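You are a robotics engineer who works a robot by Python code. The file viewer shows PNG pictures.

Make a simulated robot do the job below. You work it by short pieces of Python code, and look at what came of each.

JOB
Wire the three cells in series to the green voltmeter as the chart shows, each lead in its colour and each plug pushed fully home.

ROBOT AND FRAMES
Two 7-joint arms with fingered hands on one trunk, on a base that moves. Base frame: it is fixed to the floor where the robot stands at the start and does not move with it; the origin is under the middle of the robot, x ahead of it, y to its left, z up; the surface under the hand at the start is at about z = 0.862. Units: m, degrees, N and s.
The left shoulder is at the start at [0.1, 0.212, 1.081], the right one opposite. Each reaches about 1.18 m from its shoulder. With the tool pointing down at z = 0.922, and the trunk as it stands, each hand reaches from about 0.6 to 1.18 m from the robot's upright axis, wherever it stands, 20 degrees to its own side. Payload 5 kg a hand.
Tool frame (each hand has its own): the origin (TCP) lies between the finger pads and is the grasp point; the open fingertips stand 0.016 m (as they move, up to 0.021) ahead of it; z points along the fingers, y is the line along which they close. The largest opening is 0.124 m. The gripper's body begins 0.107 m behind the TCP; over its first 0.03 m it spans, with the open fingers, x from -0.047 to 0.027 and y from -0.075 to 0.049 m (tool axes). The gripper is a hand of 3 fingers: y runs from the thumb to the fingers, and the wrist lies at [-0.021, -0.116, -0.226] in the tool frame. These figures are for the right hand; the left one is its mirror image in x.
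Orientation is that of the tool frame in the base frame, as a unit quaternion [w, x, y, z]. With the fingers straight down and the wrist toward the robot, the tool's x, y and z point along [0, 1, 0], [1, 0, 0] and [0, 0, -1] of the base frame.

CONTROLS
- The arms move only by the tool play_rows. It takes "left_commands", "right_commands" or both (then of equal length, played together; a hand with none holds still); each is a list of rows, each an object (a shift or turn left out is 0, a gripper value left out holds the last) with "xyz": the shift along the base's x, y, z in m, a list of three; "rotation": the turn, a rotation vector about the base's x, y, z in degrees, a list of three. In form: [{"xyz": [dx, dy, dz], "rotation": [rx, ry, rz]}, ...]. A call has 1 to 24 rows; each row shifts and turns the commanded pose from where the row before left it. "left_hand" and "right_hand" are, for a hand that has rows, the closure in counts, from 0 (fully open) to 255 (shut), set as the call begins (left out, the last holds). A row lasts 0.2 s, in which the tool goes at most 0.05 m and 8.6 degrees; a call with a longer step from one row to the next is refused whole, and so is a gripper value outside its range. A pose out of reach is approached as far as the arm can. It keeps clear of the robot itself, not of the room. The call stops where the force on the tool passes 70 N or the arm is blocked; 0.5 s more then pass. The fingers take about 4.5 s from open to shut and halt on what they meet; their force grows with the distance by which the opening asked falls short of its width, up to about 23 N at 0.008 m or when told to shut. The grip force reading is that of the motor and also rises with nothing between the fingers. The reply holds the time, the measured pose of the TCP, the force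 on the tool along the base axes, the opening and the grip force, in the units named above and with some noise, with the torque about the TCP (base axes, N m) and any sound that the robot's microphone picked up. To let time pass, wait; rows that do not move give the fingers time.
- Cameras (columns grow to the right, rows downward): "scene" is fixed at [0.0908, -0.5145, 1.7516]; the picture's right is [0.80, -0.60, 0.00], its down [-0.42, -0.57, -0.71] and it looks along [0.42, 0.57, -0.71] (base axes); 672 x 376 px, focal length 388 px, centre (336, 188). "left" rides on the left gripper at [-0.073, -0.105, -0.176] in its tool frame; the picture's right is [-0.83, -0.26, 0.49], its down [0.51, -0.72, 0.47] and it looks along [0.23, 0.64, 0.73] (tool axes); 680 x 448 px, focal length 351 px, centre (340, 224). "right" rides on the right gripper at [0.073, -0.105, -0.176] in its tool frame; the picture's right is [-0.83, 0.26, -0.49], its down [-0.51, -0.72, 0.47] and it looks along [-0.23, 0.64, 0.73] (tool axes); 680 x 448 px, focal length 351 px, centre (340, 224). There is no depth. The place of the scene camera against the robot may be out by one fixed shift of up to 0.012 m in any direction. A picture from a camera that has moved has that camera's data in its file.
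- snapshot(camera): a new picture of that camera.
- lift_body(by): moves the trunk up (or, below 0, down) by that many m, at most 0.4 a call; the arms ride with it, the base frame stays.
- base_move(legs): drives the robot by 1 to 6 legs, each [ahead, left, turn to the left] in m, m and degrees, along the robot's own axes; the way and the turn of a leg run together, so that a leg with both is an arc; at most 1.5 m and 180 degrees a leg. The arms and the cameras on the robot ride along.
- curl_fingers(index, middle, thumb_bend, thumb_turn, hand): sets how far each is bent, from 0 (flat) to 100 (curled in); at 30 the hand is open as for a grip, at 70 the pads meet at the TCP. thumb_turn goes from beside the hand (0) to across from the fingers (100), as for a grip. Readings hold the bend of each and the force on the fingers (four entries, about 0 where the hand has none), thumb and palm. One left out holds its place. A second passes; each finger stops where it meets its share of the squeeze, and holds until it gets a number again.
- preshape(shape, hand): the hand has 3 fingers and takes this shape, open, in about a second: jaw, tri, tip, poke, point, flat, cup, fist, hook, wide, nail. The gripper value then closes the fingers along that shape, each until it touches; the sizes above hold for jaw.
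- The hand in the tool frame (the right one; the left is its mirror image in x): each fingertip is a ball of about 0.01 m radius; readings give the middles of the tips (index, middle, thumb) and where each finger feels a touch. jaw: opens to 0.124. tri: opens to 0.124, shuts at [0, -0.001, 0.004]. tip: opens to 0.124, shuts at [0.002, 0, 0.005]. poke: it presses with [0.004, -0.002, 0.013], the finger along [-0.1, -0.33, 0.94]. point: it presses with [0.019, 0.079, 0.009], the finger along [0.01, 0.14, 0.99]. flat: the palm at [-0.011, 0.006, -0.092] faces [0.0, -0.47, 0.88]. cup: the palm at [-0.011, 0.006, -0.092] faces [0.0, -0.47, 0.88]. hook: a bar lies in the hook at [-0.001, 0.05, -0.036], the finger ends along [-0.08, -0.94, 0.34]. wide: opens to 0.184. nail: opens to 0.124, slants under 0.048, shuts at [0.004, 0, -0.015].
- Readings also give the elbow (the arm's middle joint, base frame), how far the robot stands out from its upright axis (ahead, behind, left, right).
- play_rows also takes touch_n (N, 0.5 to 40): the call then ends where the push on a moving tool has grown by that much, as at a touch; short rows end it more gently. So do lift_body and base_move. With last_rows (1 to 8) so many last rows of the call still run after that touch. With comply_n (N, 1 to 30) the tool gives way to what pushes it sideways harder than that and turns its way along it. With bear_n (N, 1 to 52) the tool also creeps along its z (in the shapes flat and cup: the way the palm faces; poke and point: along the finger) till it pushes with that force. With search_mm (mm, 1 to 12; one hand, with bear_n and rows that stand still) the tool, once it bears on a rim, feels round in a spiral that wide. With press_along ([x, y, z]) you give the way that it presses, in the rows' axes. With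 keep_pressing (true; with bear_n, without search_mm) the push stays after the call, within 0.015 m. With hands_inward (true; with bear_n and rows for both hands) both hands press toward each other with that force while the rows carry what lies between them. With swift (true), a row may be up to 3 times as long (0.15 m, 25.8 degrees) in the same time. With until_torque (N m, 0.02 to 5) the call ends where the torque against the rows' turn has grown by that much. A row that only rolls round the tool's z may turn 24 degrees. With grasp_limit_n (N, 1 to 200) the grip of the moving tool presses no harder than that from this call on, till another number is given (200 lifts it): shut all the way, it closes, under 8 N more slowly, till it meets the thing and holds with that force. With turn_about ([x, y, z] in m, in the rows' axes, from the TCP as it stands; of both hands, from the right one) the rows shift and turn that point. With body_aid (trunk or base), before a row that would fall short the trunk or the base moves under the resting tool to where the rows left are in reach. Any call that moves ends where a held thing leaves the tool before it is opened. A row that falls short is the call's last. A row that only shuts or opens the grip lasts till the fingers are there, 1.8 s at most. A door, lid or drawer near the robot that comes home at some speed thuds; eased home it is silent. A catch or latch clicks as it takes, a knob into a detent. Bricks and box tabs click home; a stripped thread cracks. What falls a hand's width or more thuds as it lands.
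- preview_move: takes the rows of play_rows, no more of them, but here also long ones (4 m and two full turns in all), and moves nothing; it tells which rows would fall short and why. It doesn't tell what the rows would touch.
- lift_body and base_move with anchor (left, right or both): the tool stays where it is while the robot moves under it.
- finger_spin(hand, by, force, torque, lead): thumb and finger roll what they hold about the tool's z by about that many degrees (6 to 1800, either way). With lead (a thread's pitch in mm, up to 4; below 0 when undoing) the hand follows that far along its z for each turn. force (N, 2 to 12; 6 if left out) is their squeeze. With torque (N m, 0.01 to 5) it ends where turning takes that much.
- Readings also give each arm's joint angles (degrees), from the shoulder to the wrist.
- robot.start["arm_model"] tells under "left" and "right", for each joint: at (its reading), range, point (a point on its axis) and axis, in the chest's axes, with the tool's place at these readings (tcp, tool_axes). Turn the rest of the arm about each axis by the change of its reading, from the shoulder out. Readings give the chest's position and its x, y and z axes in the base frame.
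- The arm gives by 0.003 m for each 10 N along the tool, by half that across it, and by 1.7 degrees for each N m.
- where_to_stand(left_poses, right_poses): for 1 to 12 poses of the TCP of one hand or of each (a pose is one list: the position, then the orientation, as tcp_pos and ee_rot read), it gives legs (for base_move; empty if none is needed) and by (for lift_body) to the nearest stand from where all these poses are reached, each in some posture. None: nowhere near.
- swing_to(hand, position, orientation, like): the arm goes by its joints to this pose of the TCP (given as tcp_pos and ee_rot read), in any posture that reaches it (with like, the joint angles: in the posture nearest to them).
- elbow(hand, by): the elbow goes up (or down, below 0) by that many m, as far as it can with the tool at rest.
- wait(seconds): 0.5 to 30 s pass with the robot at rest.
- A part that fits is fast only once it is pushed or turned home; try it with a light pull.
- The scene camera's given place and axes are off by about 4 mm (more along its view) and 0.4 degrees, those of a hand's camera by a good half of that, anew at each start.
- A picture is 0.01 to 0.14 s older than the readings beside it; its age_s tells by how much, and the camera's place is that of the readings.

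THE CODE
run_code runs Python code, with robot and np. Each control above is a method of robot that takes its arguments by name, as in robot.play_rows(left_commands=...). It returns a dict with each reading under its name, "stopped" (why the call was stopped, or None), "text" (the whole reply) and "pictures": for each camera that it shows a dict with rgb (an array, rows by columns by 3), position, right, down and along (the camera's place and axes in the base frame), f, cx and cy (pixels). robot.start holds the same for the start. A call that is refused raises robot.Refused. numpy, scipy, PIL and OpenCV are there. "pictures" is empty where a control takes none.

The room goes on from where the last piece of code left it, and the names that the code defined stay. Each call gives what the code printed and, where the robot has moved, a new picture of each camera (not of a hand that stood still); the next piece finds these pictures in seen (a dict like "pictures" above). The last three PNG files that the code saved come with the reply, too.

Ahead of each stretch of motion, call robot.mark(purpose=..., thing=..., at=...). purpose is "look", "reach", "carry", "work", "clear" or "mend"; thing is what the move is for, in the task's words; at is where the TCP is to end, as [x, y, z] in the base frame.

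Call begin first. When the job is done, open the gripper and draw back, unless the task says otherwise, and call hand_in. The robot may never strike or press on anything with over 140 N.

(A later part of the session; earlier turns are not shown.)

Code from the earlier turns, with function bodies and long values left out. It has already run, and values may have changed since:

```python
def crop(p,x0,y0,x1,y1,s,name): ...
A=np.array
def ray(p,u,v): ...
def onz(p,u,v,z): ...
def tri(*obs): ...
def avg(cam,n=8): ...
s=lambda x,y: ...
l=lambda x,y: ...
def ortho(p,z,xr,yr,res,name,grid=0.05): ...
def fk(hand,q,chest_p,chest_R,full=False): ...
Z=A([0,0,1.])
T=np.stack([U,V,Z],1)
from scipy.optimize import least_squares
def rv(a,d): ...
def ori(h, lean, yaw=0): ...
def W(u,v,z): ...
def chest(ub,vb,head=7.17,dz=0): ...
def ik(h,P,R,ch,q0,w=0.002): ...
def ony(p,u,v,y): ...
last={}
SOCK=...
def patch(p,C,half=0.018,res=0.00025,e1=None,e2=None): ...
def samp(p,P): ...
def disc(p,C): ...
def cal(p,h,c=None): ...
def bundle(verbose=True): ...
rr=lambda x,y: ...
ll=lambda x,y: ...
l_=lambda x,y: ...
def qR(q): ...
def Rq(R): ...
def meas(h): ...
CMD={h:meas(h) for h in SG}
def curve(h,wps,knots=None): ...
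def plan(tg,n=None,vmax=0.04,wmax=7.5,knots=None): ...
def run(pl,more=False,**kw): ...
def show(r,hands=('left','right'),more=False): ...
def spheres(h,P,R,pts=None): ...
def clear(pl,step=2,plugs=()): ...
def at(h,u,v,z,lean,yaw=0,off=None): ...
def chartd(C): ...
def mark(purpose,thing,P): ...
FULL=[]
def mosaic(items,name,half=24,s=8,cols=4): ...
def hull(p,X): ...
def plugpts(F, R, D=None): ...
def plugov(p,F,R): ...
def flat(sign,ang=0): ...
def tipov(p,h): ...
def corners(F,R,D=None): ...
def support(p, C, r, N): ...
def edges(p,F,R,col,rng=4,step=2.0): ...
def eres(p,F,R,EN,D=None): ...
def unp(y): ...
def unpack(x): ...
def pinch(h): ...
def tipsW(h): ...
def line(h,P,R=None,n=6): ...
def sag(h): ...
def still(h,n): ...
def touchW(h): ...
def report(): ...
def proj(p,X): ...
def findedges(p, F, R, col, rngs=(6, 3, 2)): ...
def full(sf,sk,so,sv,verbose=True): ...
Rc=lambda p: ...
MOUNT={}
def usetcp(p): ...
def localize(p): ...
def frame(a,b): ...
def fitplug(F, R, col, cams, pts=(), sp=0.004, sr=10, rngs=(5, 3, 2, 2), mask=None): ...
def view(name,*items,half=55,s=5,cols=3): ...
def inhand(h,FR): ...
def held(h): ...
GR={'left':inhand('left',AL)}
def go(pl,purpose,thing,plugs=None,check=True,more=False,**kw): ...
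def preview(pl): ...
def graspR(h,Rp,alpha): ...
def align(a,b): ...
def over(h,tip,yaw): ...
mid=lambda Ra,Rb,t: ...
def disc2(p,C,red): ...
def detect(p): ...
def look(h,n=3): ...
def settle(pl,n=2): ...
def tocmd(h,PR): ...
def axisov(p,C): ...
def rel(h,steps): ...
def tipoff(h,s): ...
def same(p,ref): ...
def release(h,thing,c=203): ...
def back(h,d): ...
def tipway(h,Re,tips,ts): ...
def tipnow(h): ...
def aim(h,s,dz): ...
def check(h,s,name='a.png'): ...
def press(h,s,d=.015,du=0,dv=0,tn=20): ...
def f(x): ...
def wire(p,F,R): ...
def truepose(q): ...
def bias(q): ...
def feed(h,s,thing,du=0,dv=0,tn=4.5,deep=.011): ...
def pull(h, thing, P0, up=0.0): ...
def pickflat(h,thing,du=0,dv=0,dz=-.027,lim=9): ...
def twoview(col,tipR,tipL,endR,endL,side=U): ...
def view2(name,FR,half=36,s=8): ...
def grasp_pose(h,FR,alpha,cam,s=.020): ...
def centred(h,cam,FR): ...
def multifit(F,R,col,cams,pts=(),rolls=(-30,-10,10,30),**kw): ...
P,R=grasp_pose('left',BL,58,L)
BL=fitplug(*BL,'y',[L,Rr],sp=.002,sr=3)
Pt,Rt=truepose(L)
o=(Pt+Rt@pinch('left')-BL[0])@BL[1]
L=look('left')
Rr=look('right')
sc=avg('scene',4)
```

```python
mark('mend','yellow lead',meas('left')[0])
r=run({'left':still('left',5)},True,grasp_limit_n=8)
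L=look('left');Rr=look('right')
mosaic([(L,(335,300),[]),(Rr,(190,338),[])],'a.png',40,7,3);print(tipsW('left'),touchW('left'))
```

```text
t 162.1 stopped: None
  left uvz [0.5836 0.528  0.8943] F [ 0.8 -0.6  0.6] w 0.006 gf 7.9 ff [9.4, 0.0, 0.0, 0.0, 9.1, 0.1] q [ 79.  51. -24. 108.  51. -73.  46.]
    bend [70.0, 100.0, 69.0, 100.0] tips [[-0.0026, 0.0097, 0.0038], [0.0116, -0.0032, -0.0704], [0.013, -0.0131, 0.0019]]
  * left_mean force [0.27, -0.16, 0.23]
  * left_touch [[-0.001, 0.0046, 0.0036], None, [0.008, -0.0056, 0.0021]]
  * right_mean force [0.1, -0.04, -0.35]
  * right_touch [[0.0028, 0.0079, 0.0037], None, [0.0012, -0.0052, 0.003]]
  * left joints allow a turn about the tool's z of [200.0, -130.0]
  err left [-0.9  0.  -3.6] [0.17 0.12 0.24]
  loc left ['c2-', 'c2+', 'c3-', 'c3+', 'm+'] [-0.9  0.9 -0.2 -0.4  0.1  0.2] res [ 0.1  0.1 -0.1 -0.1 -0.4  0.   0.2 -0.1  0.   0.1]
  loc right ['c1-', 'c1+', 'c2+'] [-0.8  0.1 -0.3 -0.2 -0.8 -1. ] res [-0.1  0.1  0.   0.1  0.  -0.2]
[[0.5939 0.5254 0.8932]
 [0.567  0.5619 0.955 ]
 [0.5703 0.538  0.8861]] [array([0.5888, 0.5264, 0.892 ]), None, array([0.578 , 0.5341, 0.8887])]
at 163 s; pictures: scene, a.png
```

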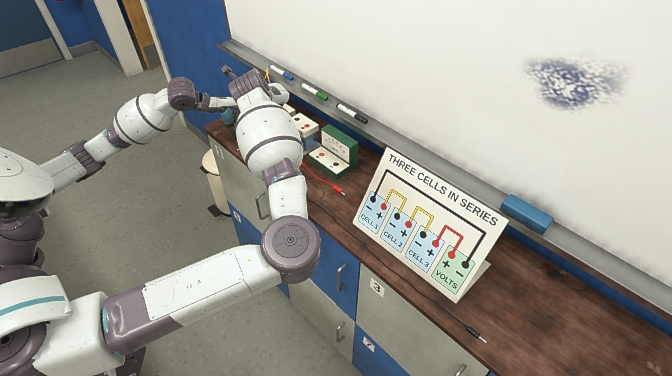

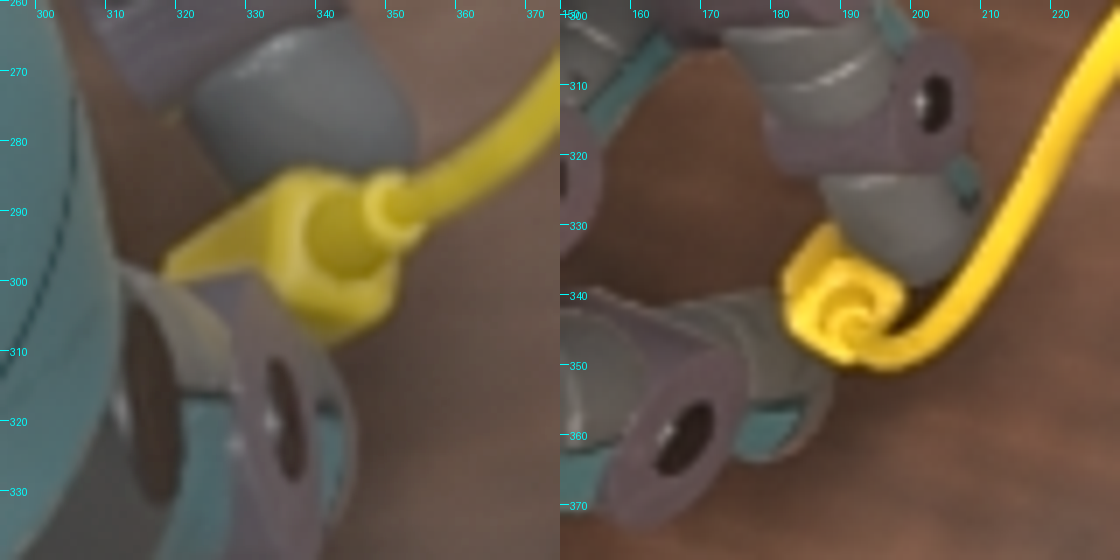

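```python
r=run({'left':still('left',5)},True,grasp_limit_n=2)
if abs(last['left_fingertips'][2][0])<.004: r=run({'left':still('left',4)},True,grasp_limit_n=13)
L=look('left');Rr=look('right')
mosaic([(L,(335,300),[]),(Rr,(190,338),[])],'a.png',40,7,3);print(tipsW('left'),touchW('left'))
```

```text
t 163.8 stopped: None
  left uvz [0.5836 0.5282 0.8941] F [-0.6  0.1  0.3] w 0.0068 gf 2.1 ff [3.8, 0.0, 0.0, 0.0, 3.6, 0.0] q [ 79.  51. -24. 108.  51. -73.  46.]
    bend [66.0, 97.0, 68.0, 100.0] tips [[-0.0029, 0.0138, 0.0046], [0.0115, -0.0044, -0.0644], [0.0038, -0.0138, 0.0032]]
  * left_mean force [0.5, -0.42, 0.05]
  * left_touch [[-0.0019, 0.0057, 0.0049], None, [0.0037, -0.0047, 0.0045]]
  * right_mean force [-0.04, 0.0, 0.09]
  * right_touch [[0.0031, 0.0057, 0.0044], None, [0.0018, -0.0051, 0.003]]
  * left joints allow a turn about the tool's z of [200.0, -130.0]
  err left [-0.9  0.2 -3.8] [0.17 0.12 0.24]
t 165.0 stopped: None
  left uvz [0.5836 0.5281 0.894 ] F [-0.  -0.1 -0.5] w 0.006 gf 13.0 ff [11.9, 0.0, 0.0, 0.0, 11.7, 0.0] q [ 79.  51. -24. 108.  51. -73.  46.]
    bend [69.0, 100.0, 69.0, 100.0] tips [[-0.0045, 0.0113, 0.0049], [0.0121, -0.0037, -0.0695], [0.0107, -0.0115, 0.0026]]
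  * left_mean force [0.02, -0.27, -0.07]
  * left_touch [[0.0, 0.0067, 0.0045], None, [0.0058, -0.0035, 0.0032]]
  * right_mean force [0.16, -0.01, -0.09]
  * right_touch [[0.0023, 0.0063, 0.0036], None, [0.0006, -0.0054, 0.0026]]
  * left joints allow a turn about the tool's z of [200.0, -130.0]
  err left [-0.9  0.1 -3.9] [0.09 0.2  0.22]
  loc left ['c2-', 'c2+', 'c3+', 'm+'] [-0.5  0.9 -0.3 -0.3 -0.4  0.3] res [ 0.   0.1 -0.1 -0.1  0.1 -0.  -0.1  0.1]
  loc right ['c1-', 'c1+', 'c2+'] [-0.8  0.1 -0.3 -0.2 -0.8 -1. ] res [-0.1  0.1  0.   0.2  0.  -0.2]
[[0.5958 0.5235 0.8927]
 [0.5668 0.5622 0.9536]
 [0.5722 0.5359 0.8861]] [array([0.591 , 0.5274, 0.8908]), None, array([0.5804, 0.5321, 0.8885])]
at 165 s; pictures: scene, a.png
```

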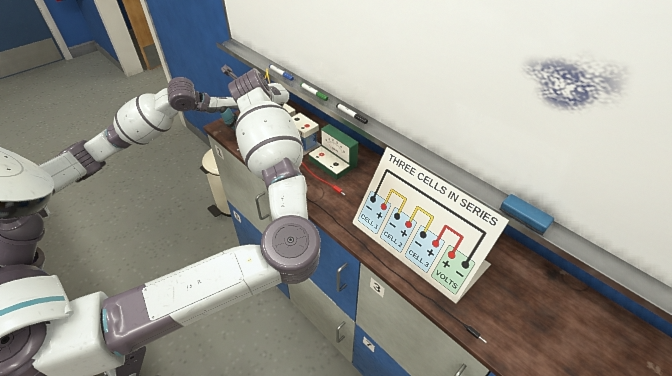

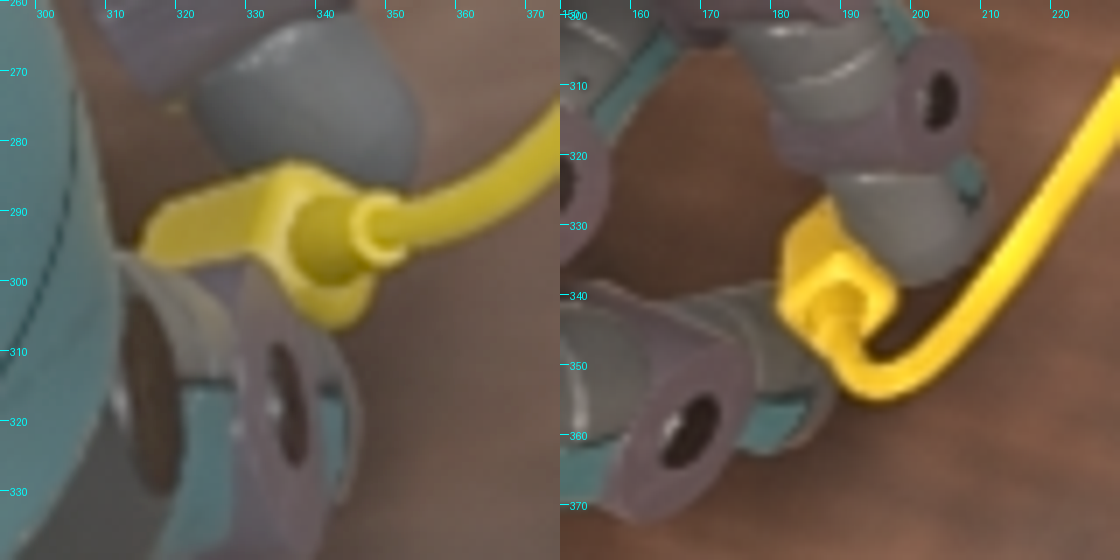

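```python
Pt,Rt=truepose(L);t=A(last['left_fingertips']);d=Rt@(t[0]-t[2]);d/=np.linalg.norm(d)
R_=align(BL[1][:,1],d)@BL[1];F_=Pt+Rt@pinch('left')+.019*R_[:,0]
B3=multifit(F_,R_,'y',[L,Rr],[(L,-.043,(349.5,293)),(Rr,-.043,(190.5,347.5))],rolls=(-12,0,12),sp=.003,sr=10);view2('a.png',B3);centred('left',L,B3);print(Rt.T@B3[1])
```

```text
plug mid [0.5861 0.532  0.8872] tip [0.6031 0.55   0.8638] axis [ 0.499  0.529 -0.686] side [ 0.85 -0.43  0.29] n [29, 24] sd [0.3 0.2 0.4 2.8 0.7 0.6]
    score 39.7
  plug mid [0.5861 0.532  0.8871] tip [0.6032 0.5501 0.8639] axis [ 0.502  0.533 -0.682] side [ 0.84 -0.5   0.22] n [31, 23] sd [0.3 0.2 0.4 2.7 0.6 0.5]
    score 38.2
  plug mid [0.5861 0.5321 0.8871] tip [0.6034 0.5502 0.864 ] axis [ 0.506  0.533 -0.678] side [ 0.81 -0.57  0.15] n [31, 23] sd [0.3 0.2 0.4 2.8 0.6 0.6]
    score 35.8
  tips in plug frame mm [[-19.5, 12.5, 1.0], [-20.2, -15.0, -0.4]]
[[ 0.7058 -0.5511 -0.4452]
 [ 0.448   0.834  -0.3222]
 [ 0.5488  0.0279  0.8355]]
at 165 s; pictures: a.png
```

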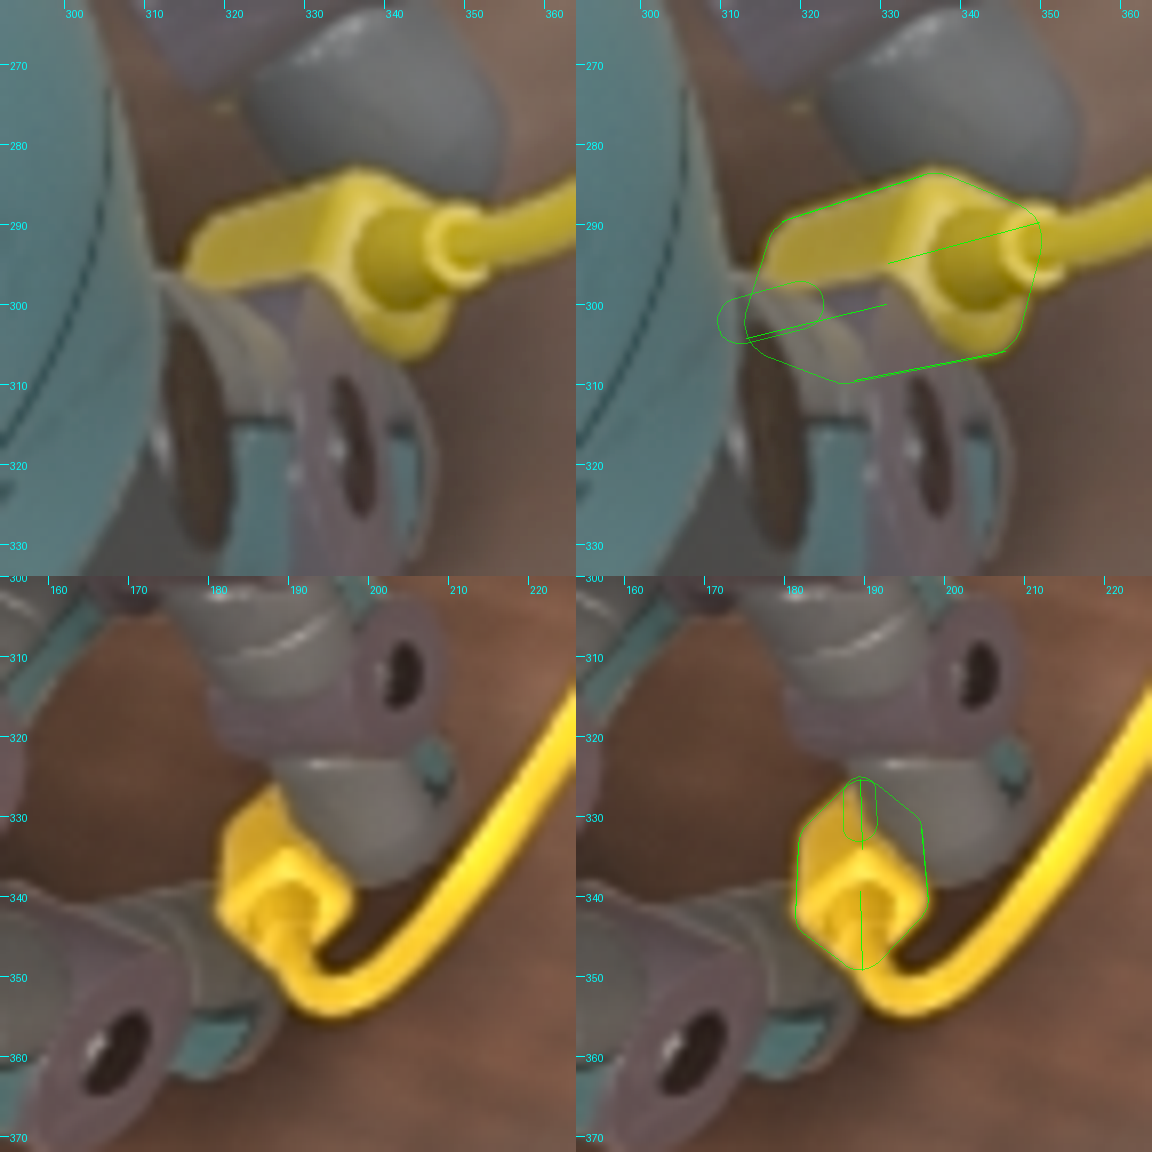

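```python
GR['left']=inhand('left',B3)
def camat(h,P,R):
    q=dict(hand=h,f=350.7,cx=340.,cy=224.,position=P+R@MOUNT[h][0]);q['right'],q['down'],q['along']=(R@MOUNT[h][1]).T;return q
def sight(h,poses,X):
    q=camat(h,*poses[h]);o=q['position'];d=X-o;D=np.linalg.norm(d);d/=D;best=(9,)
    for k in poses:
        C,r_,nm=spheres(k,*poses[k]);t=np.clip((C-o)@d,0,D);e=np.linalg.norm(C-o-t[:,None]*d,axis=1)-r_
        for i in range(len(e)):
            if k==h and nm[i] in('cam','wrist'): continue
            if e[i]<best[0]: best=(round(e[i],4),k,nm[i])
    dd=d@T
    return proj(q,X).round(0),'dist %.2f el %.0f az %.0f'%(D,np.degrees(np.arcsin(-dd[2])),np.degrees(np.arctan2(dd[1],dd[0]))),best
def test(poses,X=None,h=None):
    clear({k:dict(P=[v[0]],R=[v[1]]) for k,v in poses.items()},plugs=FULL)
    if X is not None: print('  sight',*sight(h,poses,X))
t=A(last['right_fingertips']);d=t[0]-t[2];d/=np.linalg.norm(d);Rp=align(GR['right'][1][:,1],d)@GR['right'][1];GR['right']=(pinch('right')+.02*Rp[:,0],Rp)
for yw in (20,40):
    print('hover',yw);test({'left':over('left',W(.655,.49,.975),yw),'right':over('right',SOCK['c3-']+.01*Z,28)},SOCK['c3-']+.002*Z,'left')
for yw in (60,75,90):
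    print('ins',yw);test({'left':over('left',SOCK['c2+']-.018*Z,yw),'right':at('right',.685,.325,1.0,62,15)})
    print(*sight('right',{'left':over('left',SOCK['c2+']+.01*Z,yw),'right':at('right',.685,.325,1.0,62,15)},SOCK['c2+']+.01*Z))
```

```text
hover 20
  clr ('left', 'cells') 0.04 idx 0
  clr ('left', 'c2-') 0.019 idx 0
  clr ('left', 'c1+') 0.031 mid 0
  clr ('right', 'cells') 0.033 idx 0
  clr hh 0.077 idx th 0
  q {'left': [99.0, 44.0, -30.0, 84.0, 76.0, -82.0, 75.0], 'right': [107.0, 15.0, -57.0, 86.0, 30.0, -63.0, 110.0]}
  sight [424. 281.] dist 0.33 el 50 az -60 (np.float64(0.0083), 'right', 'th')
hover 40
  clr ('left', 'c2-') 0.026 idx 0
  clr ('right', 'cells') 0.033 idx 0
  clr hh 0.075 th th 0
  q {'left': [94.0, 44.0, -27.0, 95.0, 59.0, -83.0, 99.0], 'right': [107.0, 15.0, -57.0, 86.0, 30.0, -63.0, 110.0]}
  sight [431. 328.] dist 0.33 el 50 az -51 (np.float64(0.0058), 'right', 'th')
ins 60
  clr ('left', 'cells') 0.001 idx 0
  clr ('left', 'c2-') -0.019 idx2 0
  clr ('left', 'c1+') 0.028 palm 0
  clr ('right', 'cells') 0.032 idx 0
  clr ('right', 'face') 0.037 mid 0
  clr hh 0.098 th th 0
  q {'left': [92.0, 32.0, -26.0, 94.0, 34.0, -89.0, 116.0], 'right': [103.0, 25.0, -54.0, 91.0, 45.0, -49.0, 95.0]}
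[226. 339.] dist 0.33 el 33 az 55 (np.float64(0.0201), 'left', 'th')
ins 75
  clr ('left', 'cells') 0.001 idx 0
  clr ('left', 'c2-') -0.005 idx2 0
  clr ('right', 'cells') 0.032 idx 0
  clr ('right', 'face') 0.037 mid 0
  clr hh 0.094 th2 th 0
  q {'left': [90.0, 24.0, -22.0, 96.0, 17.0, -99.0, 123.0], 'right': [103.0, 25.0, -54.0, 91.0, 45.0, -49.0, 95.0]}
[226. 339.] dist 0.33 el 33 az 55 (np.float64(0.0216), 'left', 'th')
ins 90
  clr ('left', 'cells') 0.001 idx 0
  clr ('left', 'c2-') 0.006 idx 0
  clr ('right', 'cells') 0.032 idx 0
  clr ('right', 'face') 0.037 mid 0
  clr hh 0.082 th2 th 0
  q {'left': [87.0, 2.0, -5.0, 94.0, -18.0, -104.0, 113.0], 'right': [103.0, 25.0, -54.0, 91.0, 45.0, -49.0, 95.0]}
[226. 339.] dist 0.33 el 33 az 55 (np.float64(0.0237), 'left', 'th')
at 165 s; pictures: none, as the robot has not moved
```

```python
_,Rl=over('left',W(.655,.49,.975),40);_,Re=over('right',SOCK['c3-']+.01*Z,28)
tl=tipnow('left');tr=tipnow('right');t1_=SOCK['c3-']+.01*Z
pl=settle(plan({'right':tipway('right',Re,[tr+W(.008,0,-.002),t1_+W(-.05,-.005,.025),t1_],[.1,.6,1]),'left':tipway('left',Rl,[tl+W(0,-.003,.02),W(.62,.515,.955),W(.655,.49,.975)],[.08,.62,1])},vmax=.018,wmax=7,knots={'left':[.16,.62,1],'right':[.16,.62,1]}),3)
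r=go(pl,'carry','yellow lead',more=True)
if r: L=look('left',5);Rr=look('right');view('a.png',(L,held('right')),(Rr,held('right')),half=36,s=10);view('b.png',(L,held('left')),(Rr,held('left')),half=45,s=7)
```

```text
clr ('left', 'table') 0.018 th 0
  clr hh 0.075 th th 16
  clr ('left', 'c2-') 0.026 idx 20
  clr ('right', 'cells') 0.033 idx 20
  q {'right': [104.0, 13.0, -52.0, 86.0, 28.0, -65.0, 107.0], 'left': [109.0, 55.0, -54.0, 95.0, 71.0, -69.0, 106.0]}
20 rows; ['every row is in reach']
t 169.1 stopped: None
  right uvz [0.7098 0.3812 1.006 ] F [ 0.3  0.3 -0.8] w 0.0099 gf 22.7 ff [19.7, 0.0, 0.1, 0.0, 19.7, 0.1] q [115.  19. -70.  86.  35. -58. 120.]
    bend [68.0, 100.0, 67.0, 100.0] tips [[0.0029, 0.0126, 0.0043], [-0.013, -0.003, -0.0709], [-0.0002, -0.0131, 0.0026]]
  left uvz [0.6557 0.492  1.0154] F [0.2 0.5 0.3] w 0.006 gf 13.0 ff [11.7, 0.0, 0.0, 0.0, 11.7, 0.0] q [ 90.  37. -17.  95.  53. -90.  94.]
    bend [69.0, 100.0, 69.0, 100.0] tips [[-0.0045, 0.0113, 0.0049], [0.0117, -0.0032, -0.0715], [0.0107, -0.0115, 0.0026]]
  * left_mean force [-0.15, 0.05, -0.16]
  * left_touch [[-0.0001, 0.0051, 0.0044], None, [0.0058, -0.0051, 0.0022]]
  * right_mean force [0.31, 0.3, 0.17]
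  * right_touch [[0.0024, 0.0058, 0.0037], None, [0.0005, -0.0052, 0.0027]]
  * left joints allow a turn about the tool's z of [230.0, -100.0]
  * right joints allow a turn about the tool's z of [110.0, -360.0]
  err right [-0.6 -2.8  1.7] [-0.16 -0.46  0.03]
  err left [-0.3  0.3 -1.6] [ 0.1   0.15 -0.19]
  loc left ['c2+', 'c3-', 'm+'] [-1.3  0.6  1.8  1.1 -1.5 -0.5] res [-0.   0.1 -0.   0.1  0.  -0.3]
  loc right ['c2-', 'c2+'] [ 0.5  0.2  0.1 -0.2  0.2 -0.6] res [ 0.1  0.2 -0.1 -0.2]
at 169 s; pictures: scene, right, left, a.png, b.png
```

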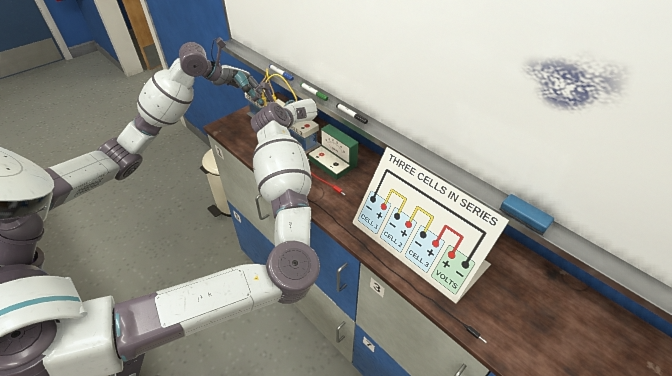

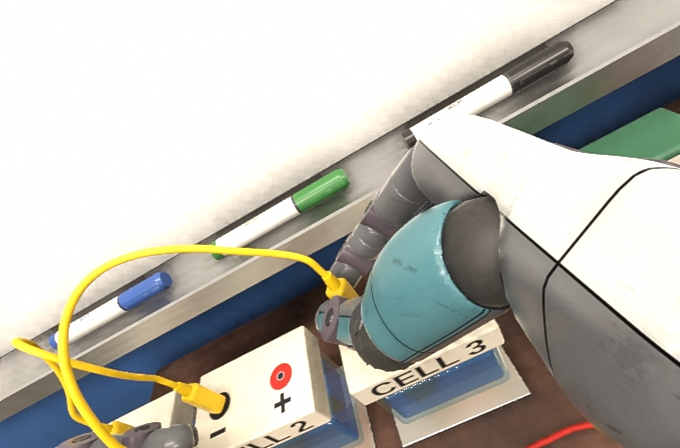

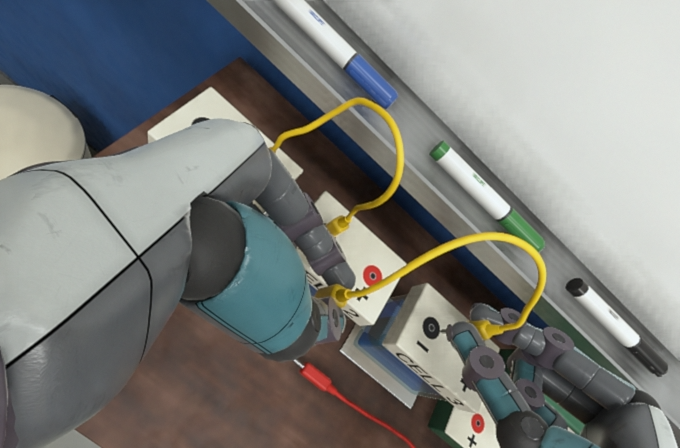

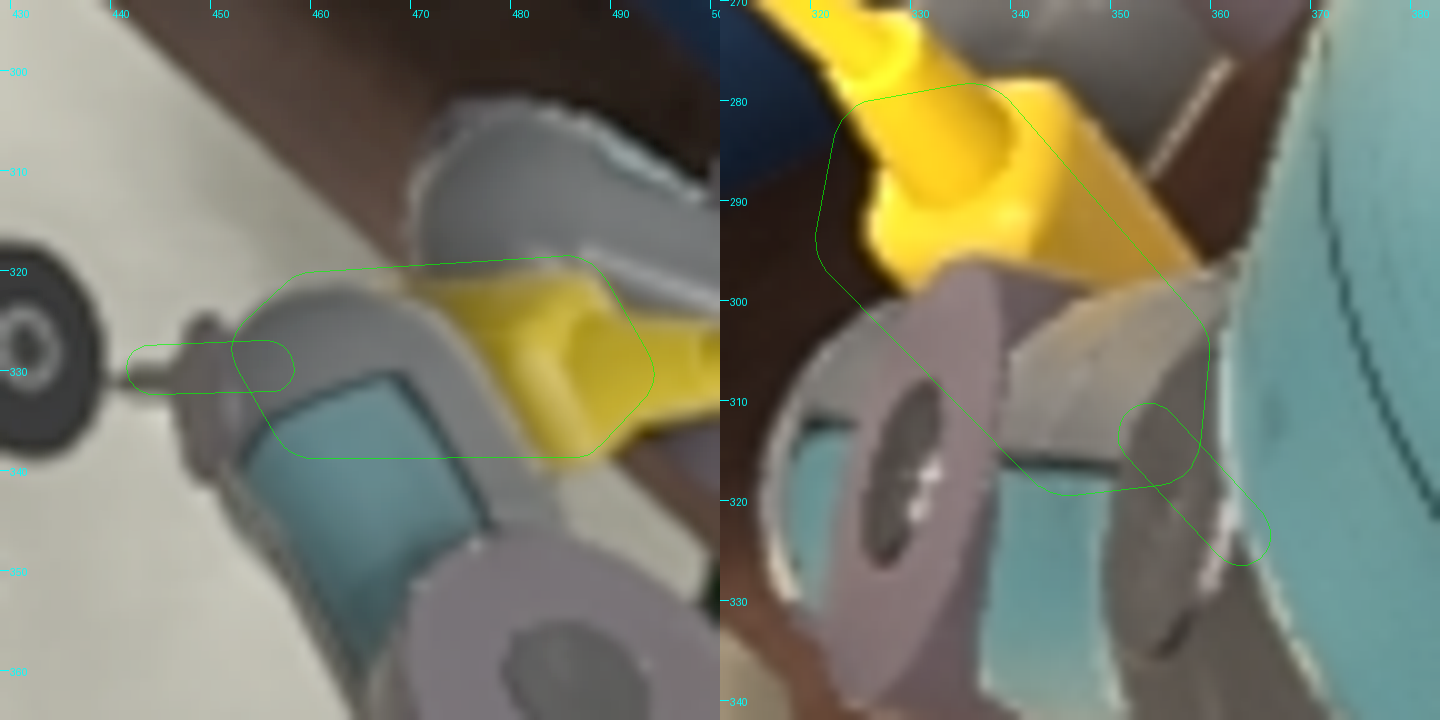

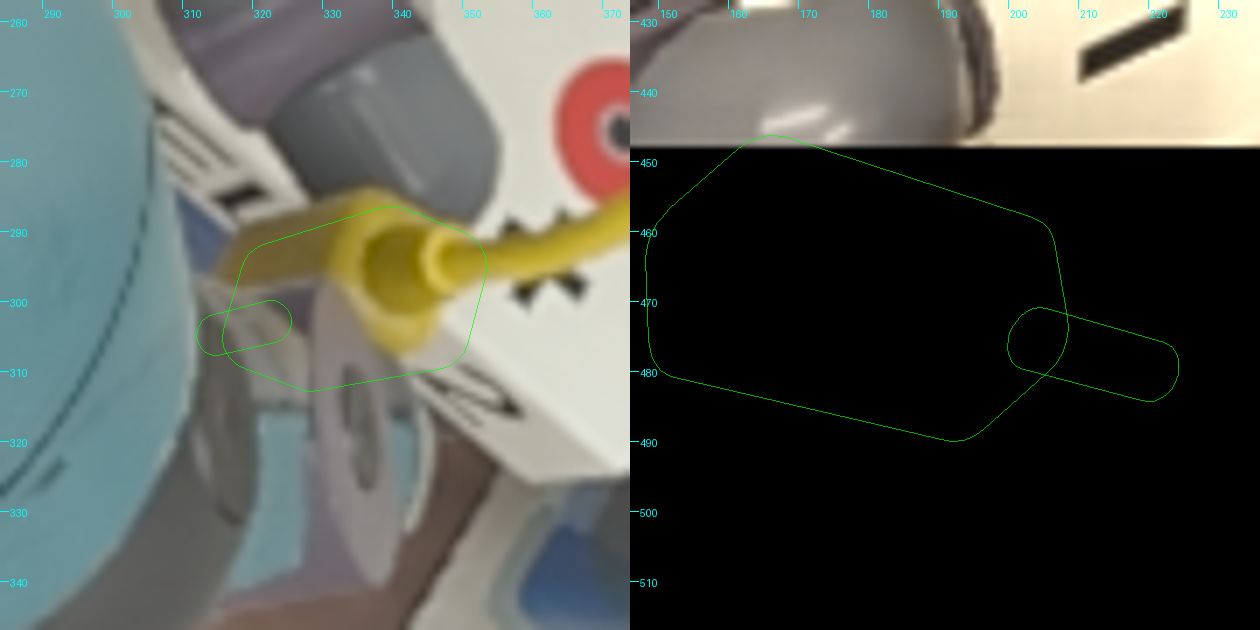

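```python
BR=fitplug(*held('right'),'y',[L,Rr],[(L,.0175,(440,331)),(L,.012,(445,330.8)),(L,-.043,(501,329.3)),(Rr,-.043,(326.3,275))],sp=.004,sr=5)
GR['right']=inhand('right',BR);print(tipoff('right','c3-'));centred('right',Rr,BR);view2('a.png',BR)
```

```text
plug mid [0.7125 0.3821 0.9981] tip [0.7116 0.3838 0.9642] axis [-0.025  0.049 -0.998] side [ 0.9  -0.43 -0.04] n [18, 18] sd [0.2 0.2 0.3 4.5 0.4 0.6]
[-1.  -3.2  8.6]
  tips in plug frame mm [[-23.4, 10.5, -2.2], [-22.1, -15.4, -0.2]]
at 169 s; pictures: a.png
```

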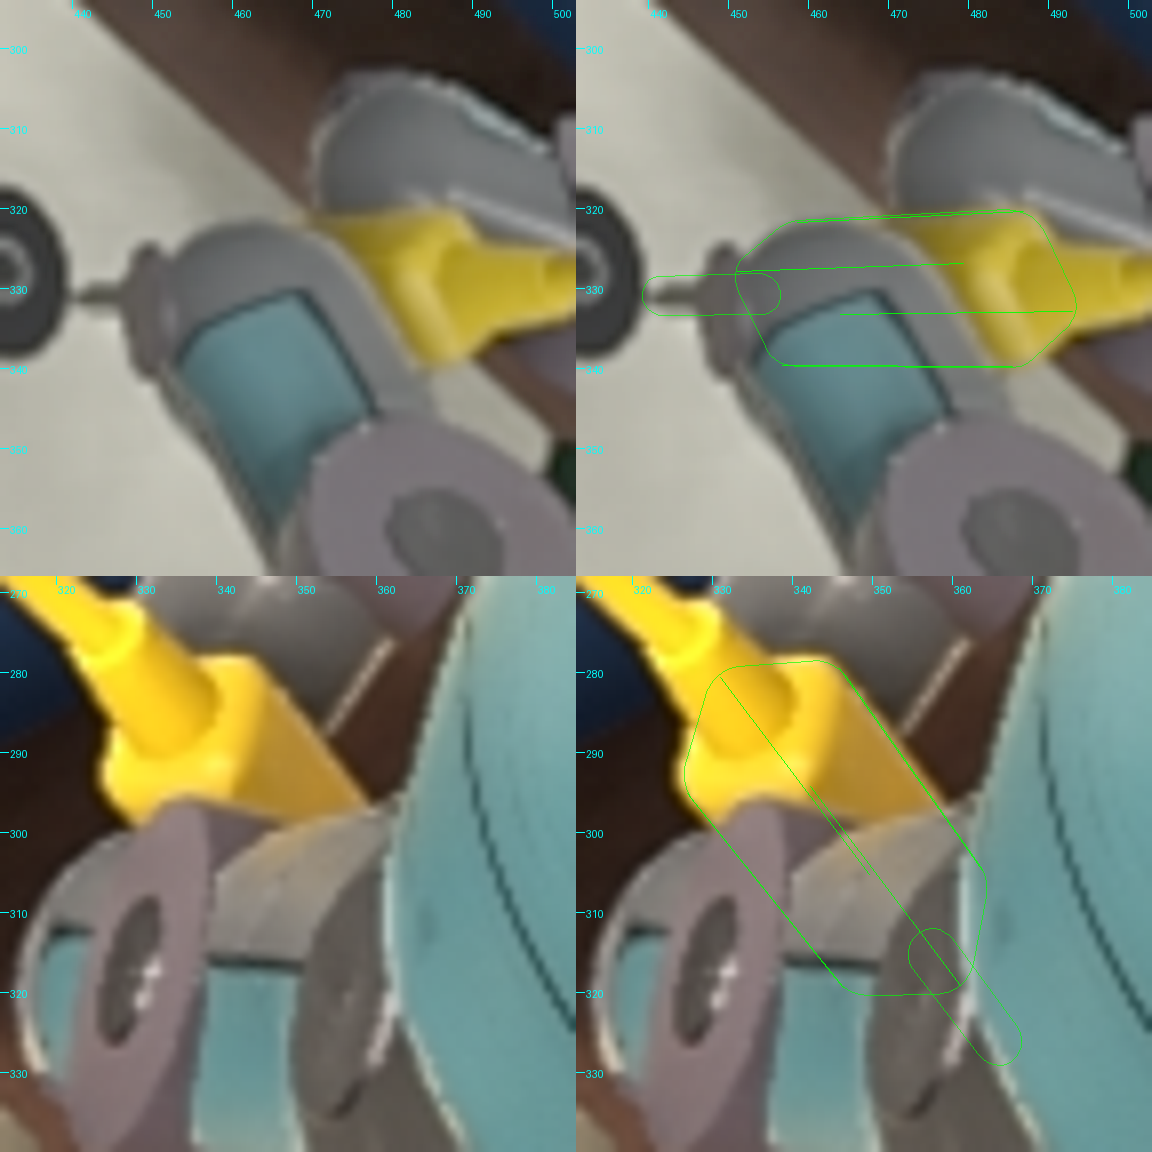

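```python
def fitheld(h,col,pts,sp=.004,sr=5,FR=None,use=None):
    F,R=FR or held(h);own=L if h=='left' else Rr;Pt,Rt=truepose(own);tp=Pt+A(last[h+'_fingertips'])[[0,2]]@Rt.T
    x=np.zeros(6);g=lambda x:(F-.016*R[:,0]+x[:3]*1e-3+.016*(R@rv(x[3:],1))[:,0],R@rv(x[3:],1))
    for rg in (None,4,3,2):
        ED=[(p,edges(p,*g(x),col,rg)) for p in (use or (L,Rr))] if rg else []
        def f(x):
            F1,R1_=g(x);res=list(x[:3]*1e-3/sp)+list(x[3:]/sr);t=(tp-F1)@R1_*1e3
            res+=[(t[:,1].mean()+1.25)/1.]*4+[(t[0,0]-t[1,0])/1.5,(t[0,2]-t[1,2])/1.5]
            for p,EN in ED: res+=list(eres(p,F1,R1_,EN)/.9) if len(EN[0]) else []
            for p,d,uv in pts: res+=list((proj(p,F1+d*R1_[:,0])-uv)/1.)*3
            return A(res)
        x=least_squares(f,x,loss='cauchy' if rg else 'linear').x
    FR=g(x);GR[h]=inhand(h,FR);print('  axis',(FR[1][:,0]@T).round(3),[len(e[1][0]) for e in ED]);centred(h,own,FR);return FR
BR=fitheld('right','y',[(L,.0175,(440,331)),(L,.012,(445,330.8)),(L,-.043,(501,329.3)),(Rr,-.043,(326.3,275))]);print(tipoff('right','c3-'))
r=go(settle(plan({'right':[aim('right','c3-',.0035)]},n=4),3),'carry','yellow lead',check=False)
Lold=L;L=same(look('left',5),Lold);Rr=look('right');check('right','c3-')
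```

```text
axis [-0.026  0.05  -0.998] [20, 17]
  tips in plug frame mm [[-23.3, 10.4, -2.7], [-22.0, -15.2, 0.7]]
[-1.1 -3.1  8.7]
t 170.6 stopped: None
  right uvz [0.7097 0.3872 0.9992] F [0.  0.8 0.5] w 0.0102 gf 22.6 ff [20.0, 0.1, 0.0, 0.0, 20.0, 0.1] q [116.  19. -72.  86.  34. -58. 119.]
  * left_mean force [0.1, 0.42, -0.06]
  * left_touch [[-0.0003, 0.0053, 0.0049], None, [0.0066, -0.0047, 0.0021]]
  * right_mean force [0.34, -0.22, -0.52]
  * right_touch [[0.0029, 0.0061, 0.0039], None, [0.0011, -0.0053, 0.0027]]
  * right joints allow a turn about the tool's z of [110.0, -360.0]
  err right [-0.8 -1.9  0.1] [-0.33 -0.1   0.01]
  loc left ['c2+', 'c3-', 'm+'] [-1.4  0.5  1.8  1.1 -1.4 -0.5] res [-0.   0.1 -0.1  0.1  0.  -0.2]
  loc right ['c2-', 'c2+'] [ 0.   0.2 -0.3 -0.3 -0.2 -0.5] res [ 0.   0.2 -0.  -0.2]
tip off [-0.4  0.7  1.9]
at 171 s; pictures: scene, right, a.png
```

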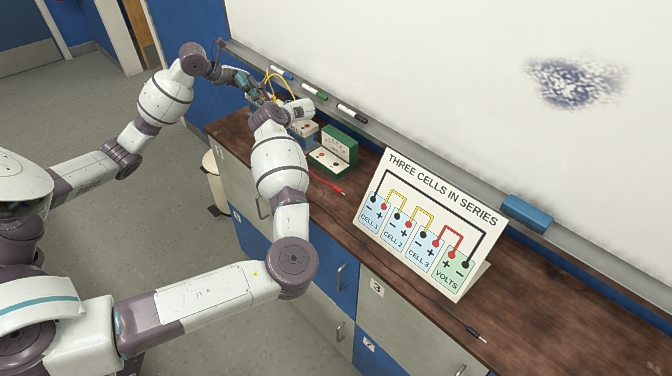

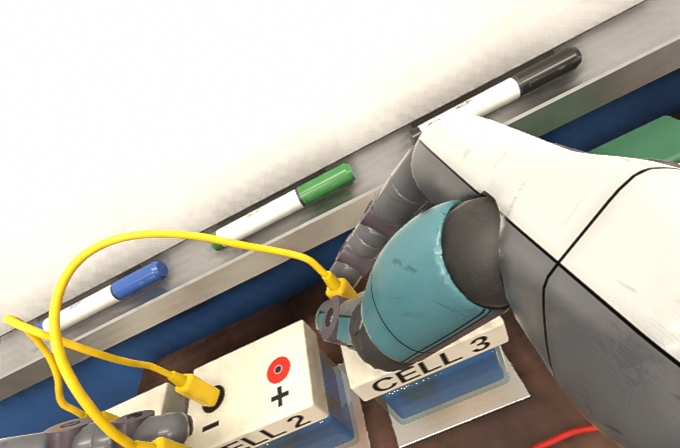

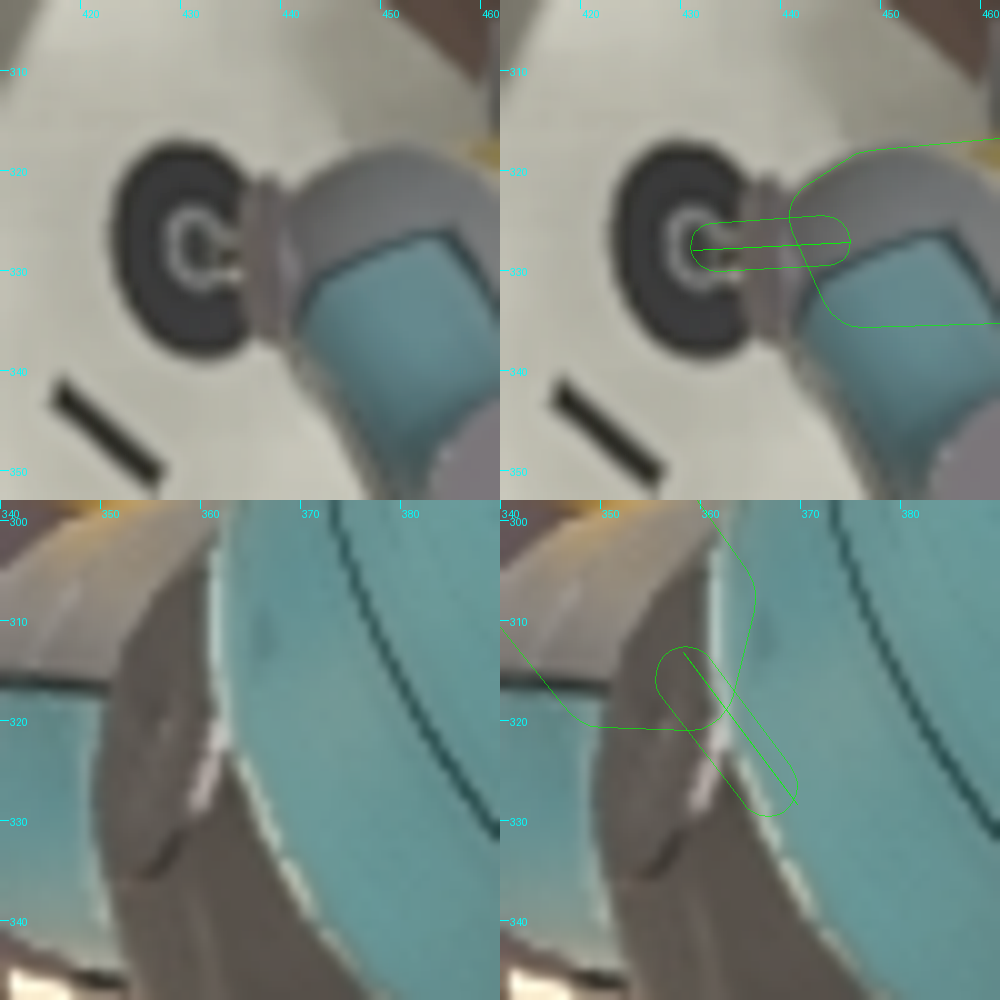

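```python
def seat(h,s,thing,du=0,dv=0,lat=(.0028,0),tn=4.5,**kw):
    r=feed(h,s,thing,du,dv,tn)
    if tipoff(h,s)[2]>-6: print('NOT IN');return r
    return home_(h,s,thing,lat)
def home_(h,s,thing,lat=(.0028,0)):
    P0=CMD[h][0].copy()
    r=press(h,s,.0285+tipoff(h,s)[2]*1e-3,*lat,tn=18)
    if r.get('heard'):
        r=pull(h,thing,P0+W(*lat,0)*.3,.0025+.00025*max(0,r.get(h+'_mean force',r[h+'_contact_force'])[2]-13));FULL.append(s)
    return r
r=seat('right','c3-','yellow lead',.00025,.0007)
L=same(look('left'),Lold);Rr=look('right');check('right','c3-')
```

```text
t 173.4 stopped: None
  right uvz [0.7121 0.3856 0.9866] F [0.3 0.2 2.7] w 0.0102 gf 22.8 ff [20.2, 0.0, 0.0, 0.0, 20.5, 0.0] q [115.  18. -72.  86.  33. -58. 119.]
    bend [68.0, 100.0, 67.0, 100.0] tips [[0.0029, 0.0126, 0.0043], [-0.013, -0.003, -0.0709], [0.0009, -0.0128, 0.0033]]
  * left_touch [[0.0003, 0.0055, 0.0034], None, [0.007, -0.0047, 0.0015]]
  * right_touch [[0.0031, 0.0059, 0.004], None, [0.0008, -0.0048, 0.0032]]
  * right joints allow a turn about the tool's z of [110.0, -360.0]
  err right [ 1.  -3.6  0.8] [-0.13 -0.06  0.15]
tip [  2.   -0.7 -10.7]
t 176.4 stopped: None
  right uvz [0.71   0.3862 0.9769] F [ 1.3  1.3 14.1] w 0.0102 gf 22.8 ff [21.3, 0.0, 0.1, 0.1, 20.8, 0.0] q [114.  19. -72.  86.  32. -57. 120.]
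    bend [68.0, 100.0, 67.0, 100.0] tips [[0.0042, 0.0133, 0.0048], [-0.013, -0.003, -0.0709], [0.0017, -0.0127, 0.0032]]
  * left_mean force [0.08, 0.32, -0.27]
  * left_touch [[-0.0001, 0.0065, 0.0043], None, [0.0063, -0.005, 0.0032]]
  * right_mean force [0.79, 0.33, 13.35]
  * right_touch [[0.0033, 0.0059, 0.004], None, [0.002, -0.006, 0.0023]]
  * right joints allow a turn about the tool's z of [110.0, -360.0]
  * heard snap
  err right [-4.  -3.   8.9] [ 0.04 -0.72  0.21]
tip [  0.3  -0.  -20.4]
t 178.1 stopped: None
  right uvz [0.7105 0.3871 0.9789] F [-1.5 -0.  -3.7] w 0.0097 gf 23.5 ff [18.4, 0.0, 0.0, 0.1, 19.2, 0.0] q [115.  19. -72.  86.  32. -58. 120.]
  * left_mean force [0.34, 0.02, -0.46]
  * left_touch [[0.0004, 0.0062, 0.0041], None, [0.0061, -0.0042, 0.0022]]
  * right_mean force [-0.2, 0.32, -3.05]
  * right_touch [[0.0028, 0.0053, 0.0034], None, [0.001, -0.0054, 0.0027]]
  * right joints allow a turn about the tool's z of [110.0, -360.0]
  err right [-1.5 -2.1 -0.6] [-0.34  0.01  0.17]
rise mm [0.5 0.8 2. ]
  loc left ['c2+'] [-1.1 -0.4  0.1  0.2 -0.6  0.1] res [-0.1 -0. ]
  loc right ['c2-', 'c2+'] [ 0.3  0.2  0.2 -0.1  0.1 -0.5] res [ 0.1  0.1 -0.1 -0.1]
tip off [  0.3   0.5 -18.4]
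at 178 s; pictures: scene, right, a.png
```

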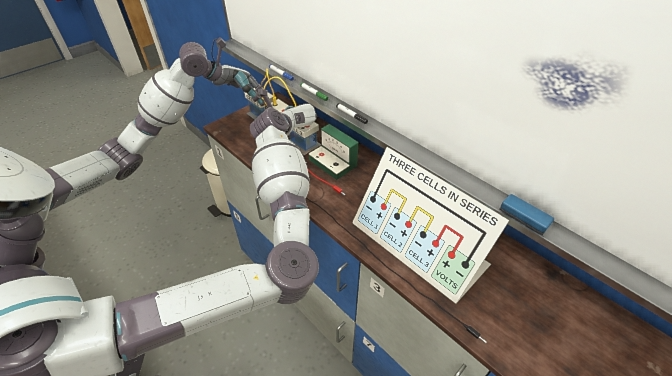

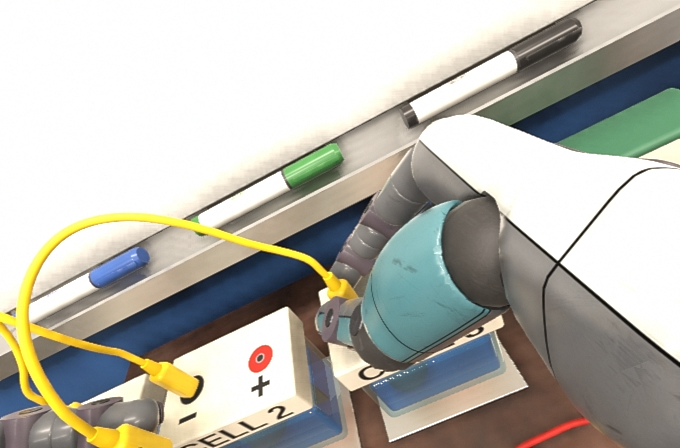

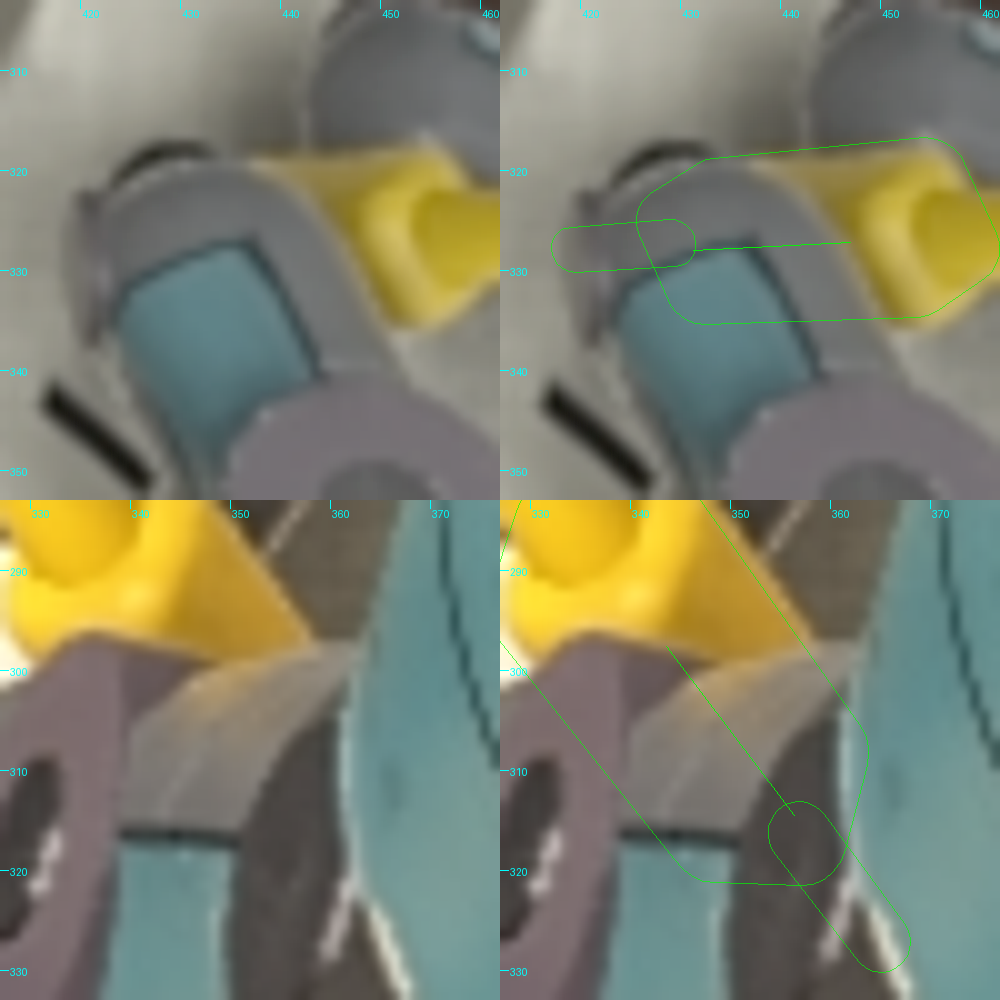

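```python
r=release('right','yellow lead',205)
t1_=SOCK['c2+']+.01*Z;_,Rl=over('left',t1_,90);tl=tipnow('left')
pl=settle(plan({'left':tipway('left',Rl,[tl+W(.002,-.007,0),t1_+W(-.025,.003,.006),t1_],[.18,.85,1]),'right':[back('right',.03),at('right',.687,.33,1.0,61,17),at('right',.685,.325,1.0,62,15)]},vmax=.014,wmax=7,knots={'left':[.28,.75,1],'right':[.28,.75,1]}),3)
r=go(pl,'carry','yellow lead',more=True)
if r: L=look('left');Rr=look('right',5);view('a.png',(L,held('left')),(Rr,held('left')),half=36,s=10)
```

```text
t 179.8 stopped: None
  right uvz [0.7105 0.3858 0.98  ] F [ 0.5 -0.1  0.3] w 0.0275 gf 0.1 ff [0.0, 0.0, 0.0, 0.0, 0.0, 0.0] q [115.  19. -72.  86.  33. -58. 120.]
  * left_mean force [-0.03, 0.16, -0.34]
  * left_touch [[0.0003, 0.0055, 0.0034], None, [0.0058, -0.0049, 0.002]]
  * right_mean force [0.19, -0.03, -1.07]
  * right joints allow a turn about the tool's z of [110.0, -360.0]
  err right [-1.5 -3.4  0.5] [-0.17 -0.2   0.08]
  clr ('left', 'c2-') 0.009 idx 14
  clr ('right', 'cells') 0.009 idx 0
  clr ('right', 'c3-') -0.002 idx 2
  clr hh 0.077 th th 4
  clr ('left', 'cells') 0.029 idx 14
  clr ('right', 'face') 0.037 mid 14
  clr ('left', 'c3-') 0.04 th 17
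  q {'left': [89.0, -2.0, -1.0, 94.0, -22.0, -105.0, 109.0], 'right': [99.0, 22.0, -47.0, 91.0, 43.0, -53.0, 90.0]}
17 rows; ['every row is in reach']
t 183.4 stopped: None
  left uvz [0.711  0.4603 1.0051] F [-0.9  0.  -0.5] w 0.006 gf 13.2 ff [11.8, 0.1, 0.0, 0.0, 11.7, 0.1] q [  96.   24.  -31.   94.   13. -107.  140.]
    bend [69.0, 100.0, 69.0, 100.0] tips [[-0.0045, 0.0113, 0.0049], [0.0117, -0.0032, -0.0715], [0.0107, -0.0115, 0.0026]]
  right uvz [0.6821 0.3178 1.004 ] F [ 0.1 -0.2  0.2] w 0.0274 gf 0.1 ff [0.1, 0.1, 0.0, 0.1, 0.0, 0.0] q [114.  30. -71.  92.  48. -41. 105.]
    bend [61.0, 93.0, 62.0, 100.0] tips [[0.0019, 0.0212, 0.0048], [-0.0122, -0.004, -0.057], [-0.0002, -0.023, 0.0032]]
  * left_mean force [-0.03, 0.19, -0.27]
  * left_touch [[-0.0005, 0.0059, 0.004], None, [0.0058, -0.0051, 0.0016]]
  * right_mean force [0.0, 0.12, -0.02]
  * left joints allow a turn about the tool's z of [360.0, -40.0]
  * right joints allow a turn about the tool's z of [130.0, -330.0]
  err left [-0.4  0.1 -2.5] [-0.26  0.1  -0.11]
  err right [-1.8 -2.9  1.7] [-0.32 -0.34  0.31]
  loc left ['c1-', 'c1+', 'c3-'] [-1.1  0.1  1.2  0.1 -0.5  0. ] res [ 0.  -0.1 -0.   0.2 -0.  -0.1]
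  loc right ['c2-', 'c2+', 'm+'] [ 0.   0.2  0.7 -0.2 -0.2 -0.7] res [-0.   0.1  0.1 -0.  -0.  -0. ]
at 183 s; pictures: scene, right, left, a.png
```

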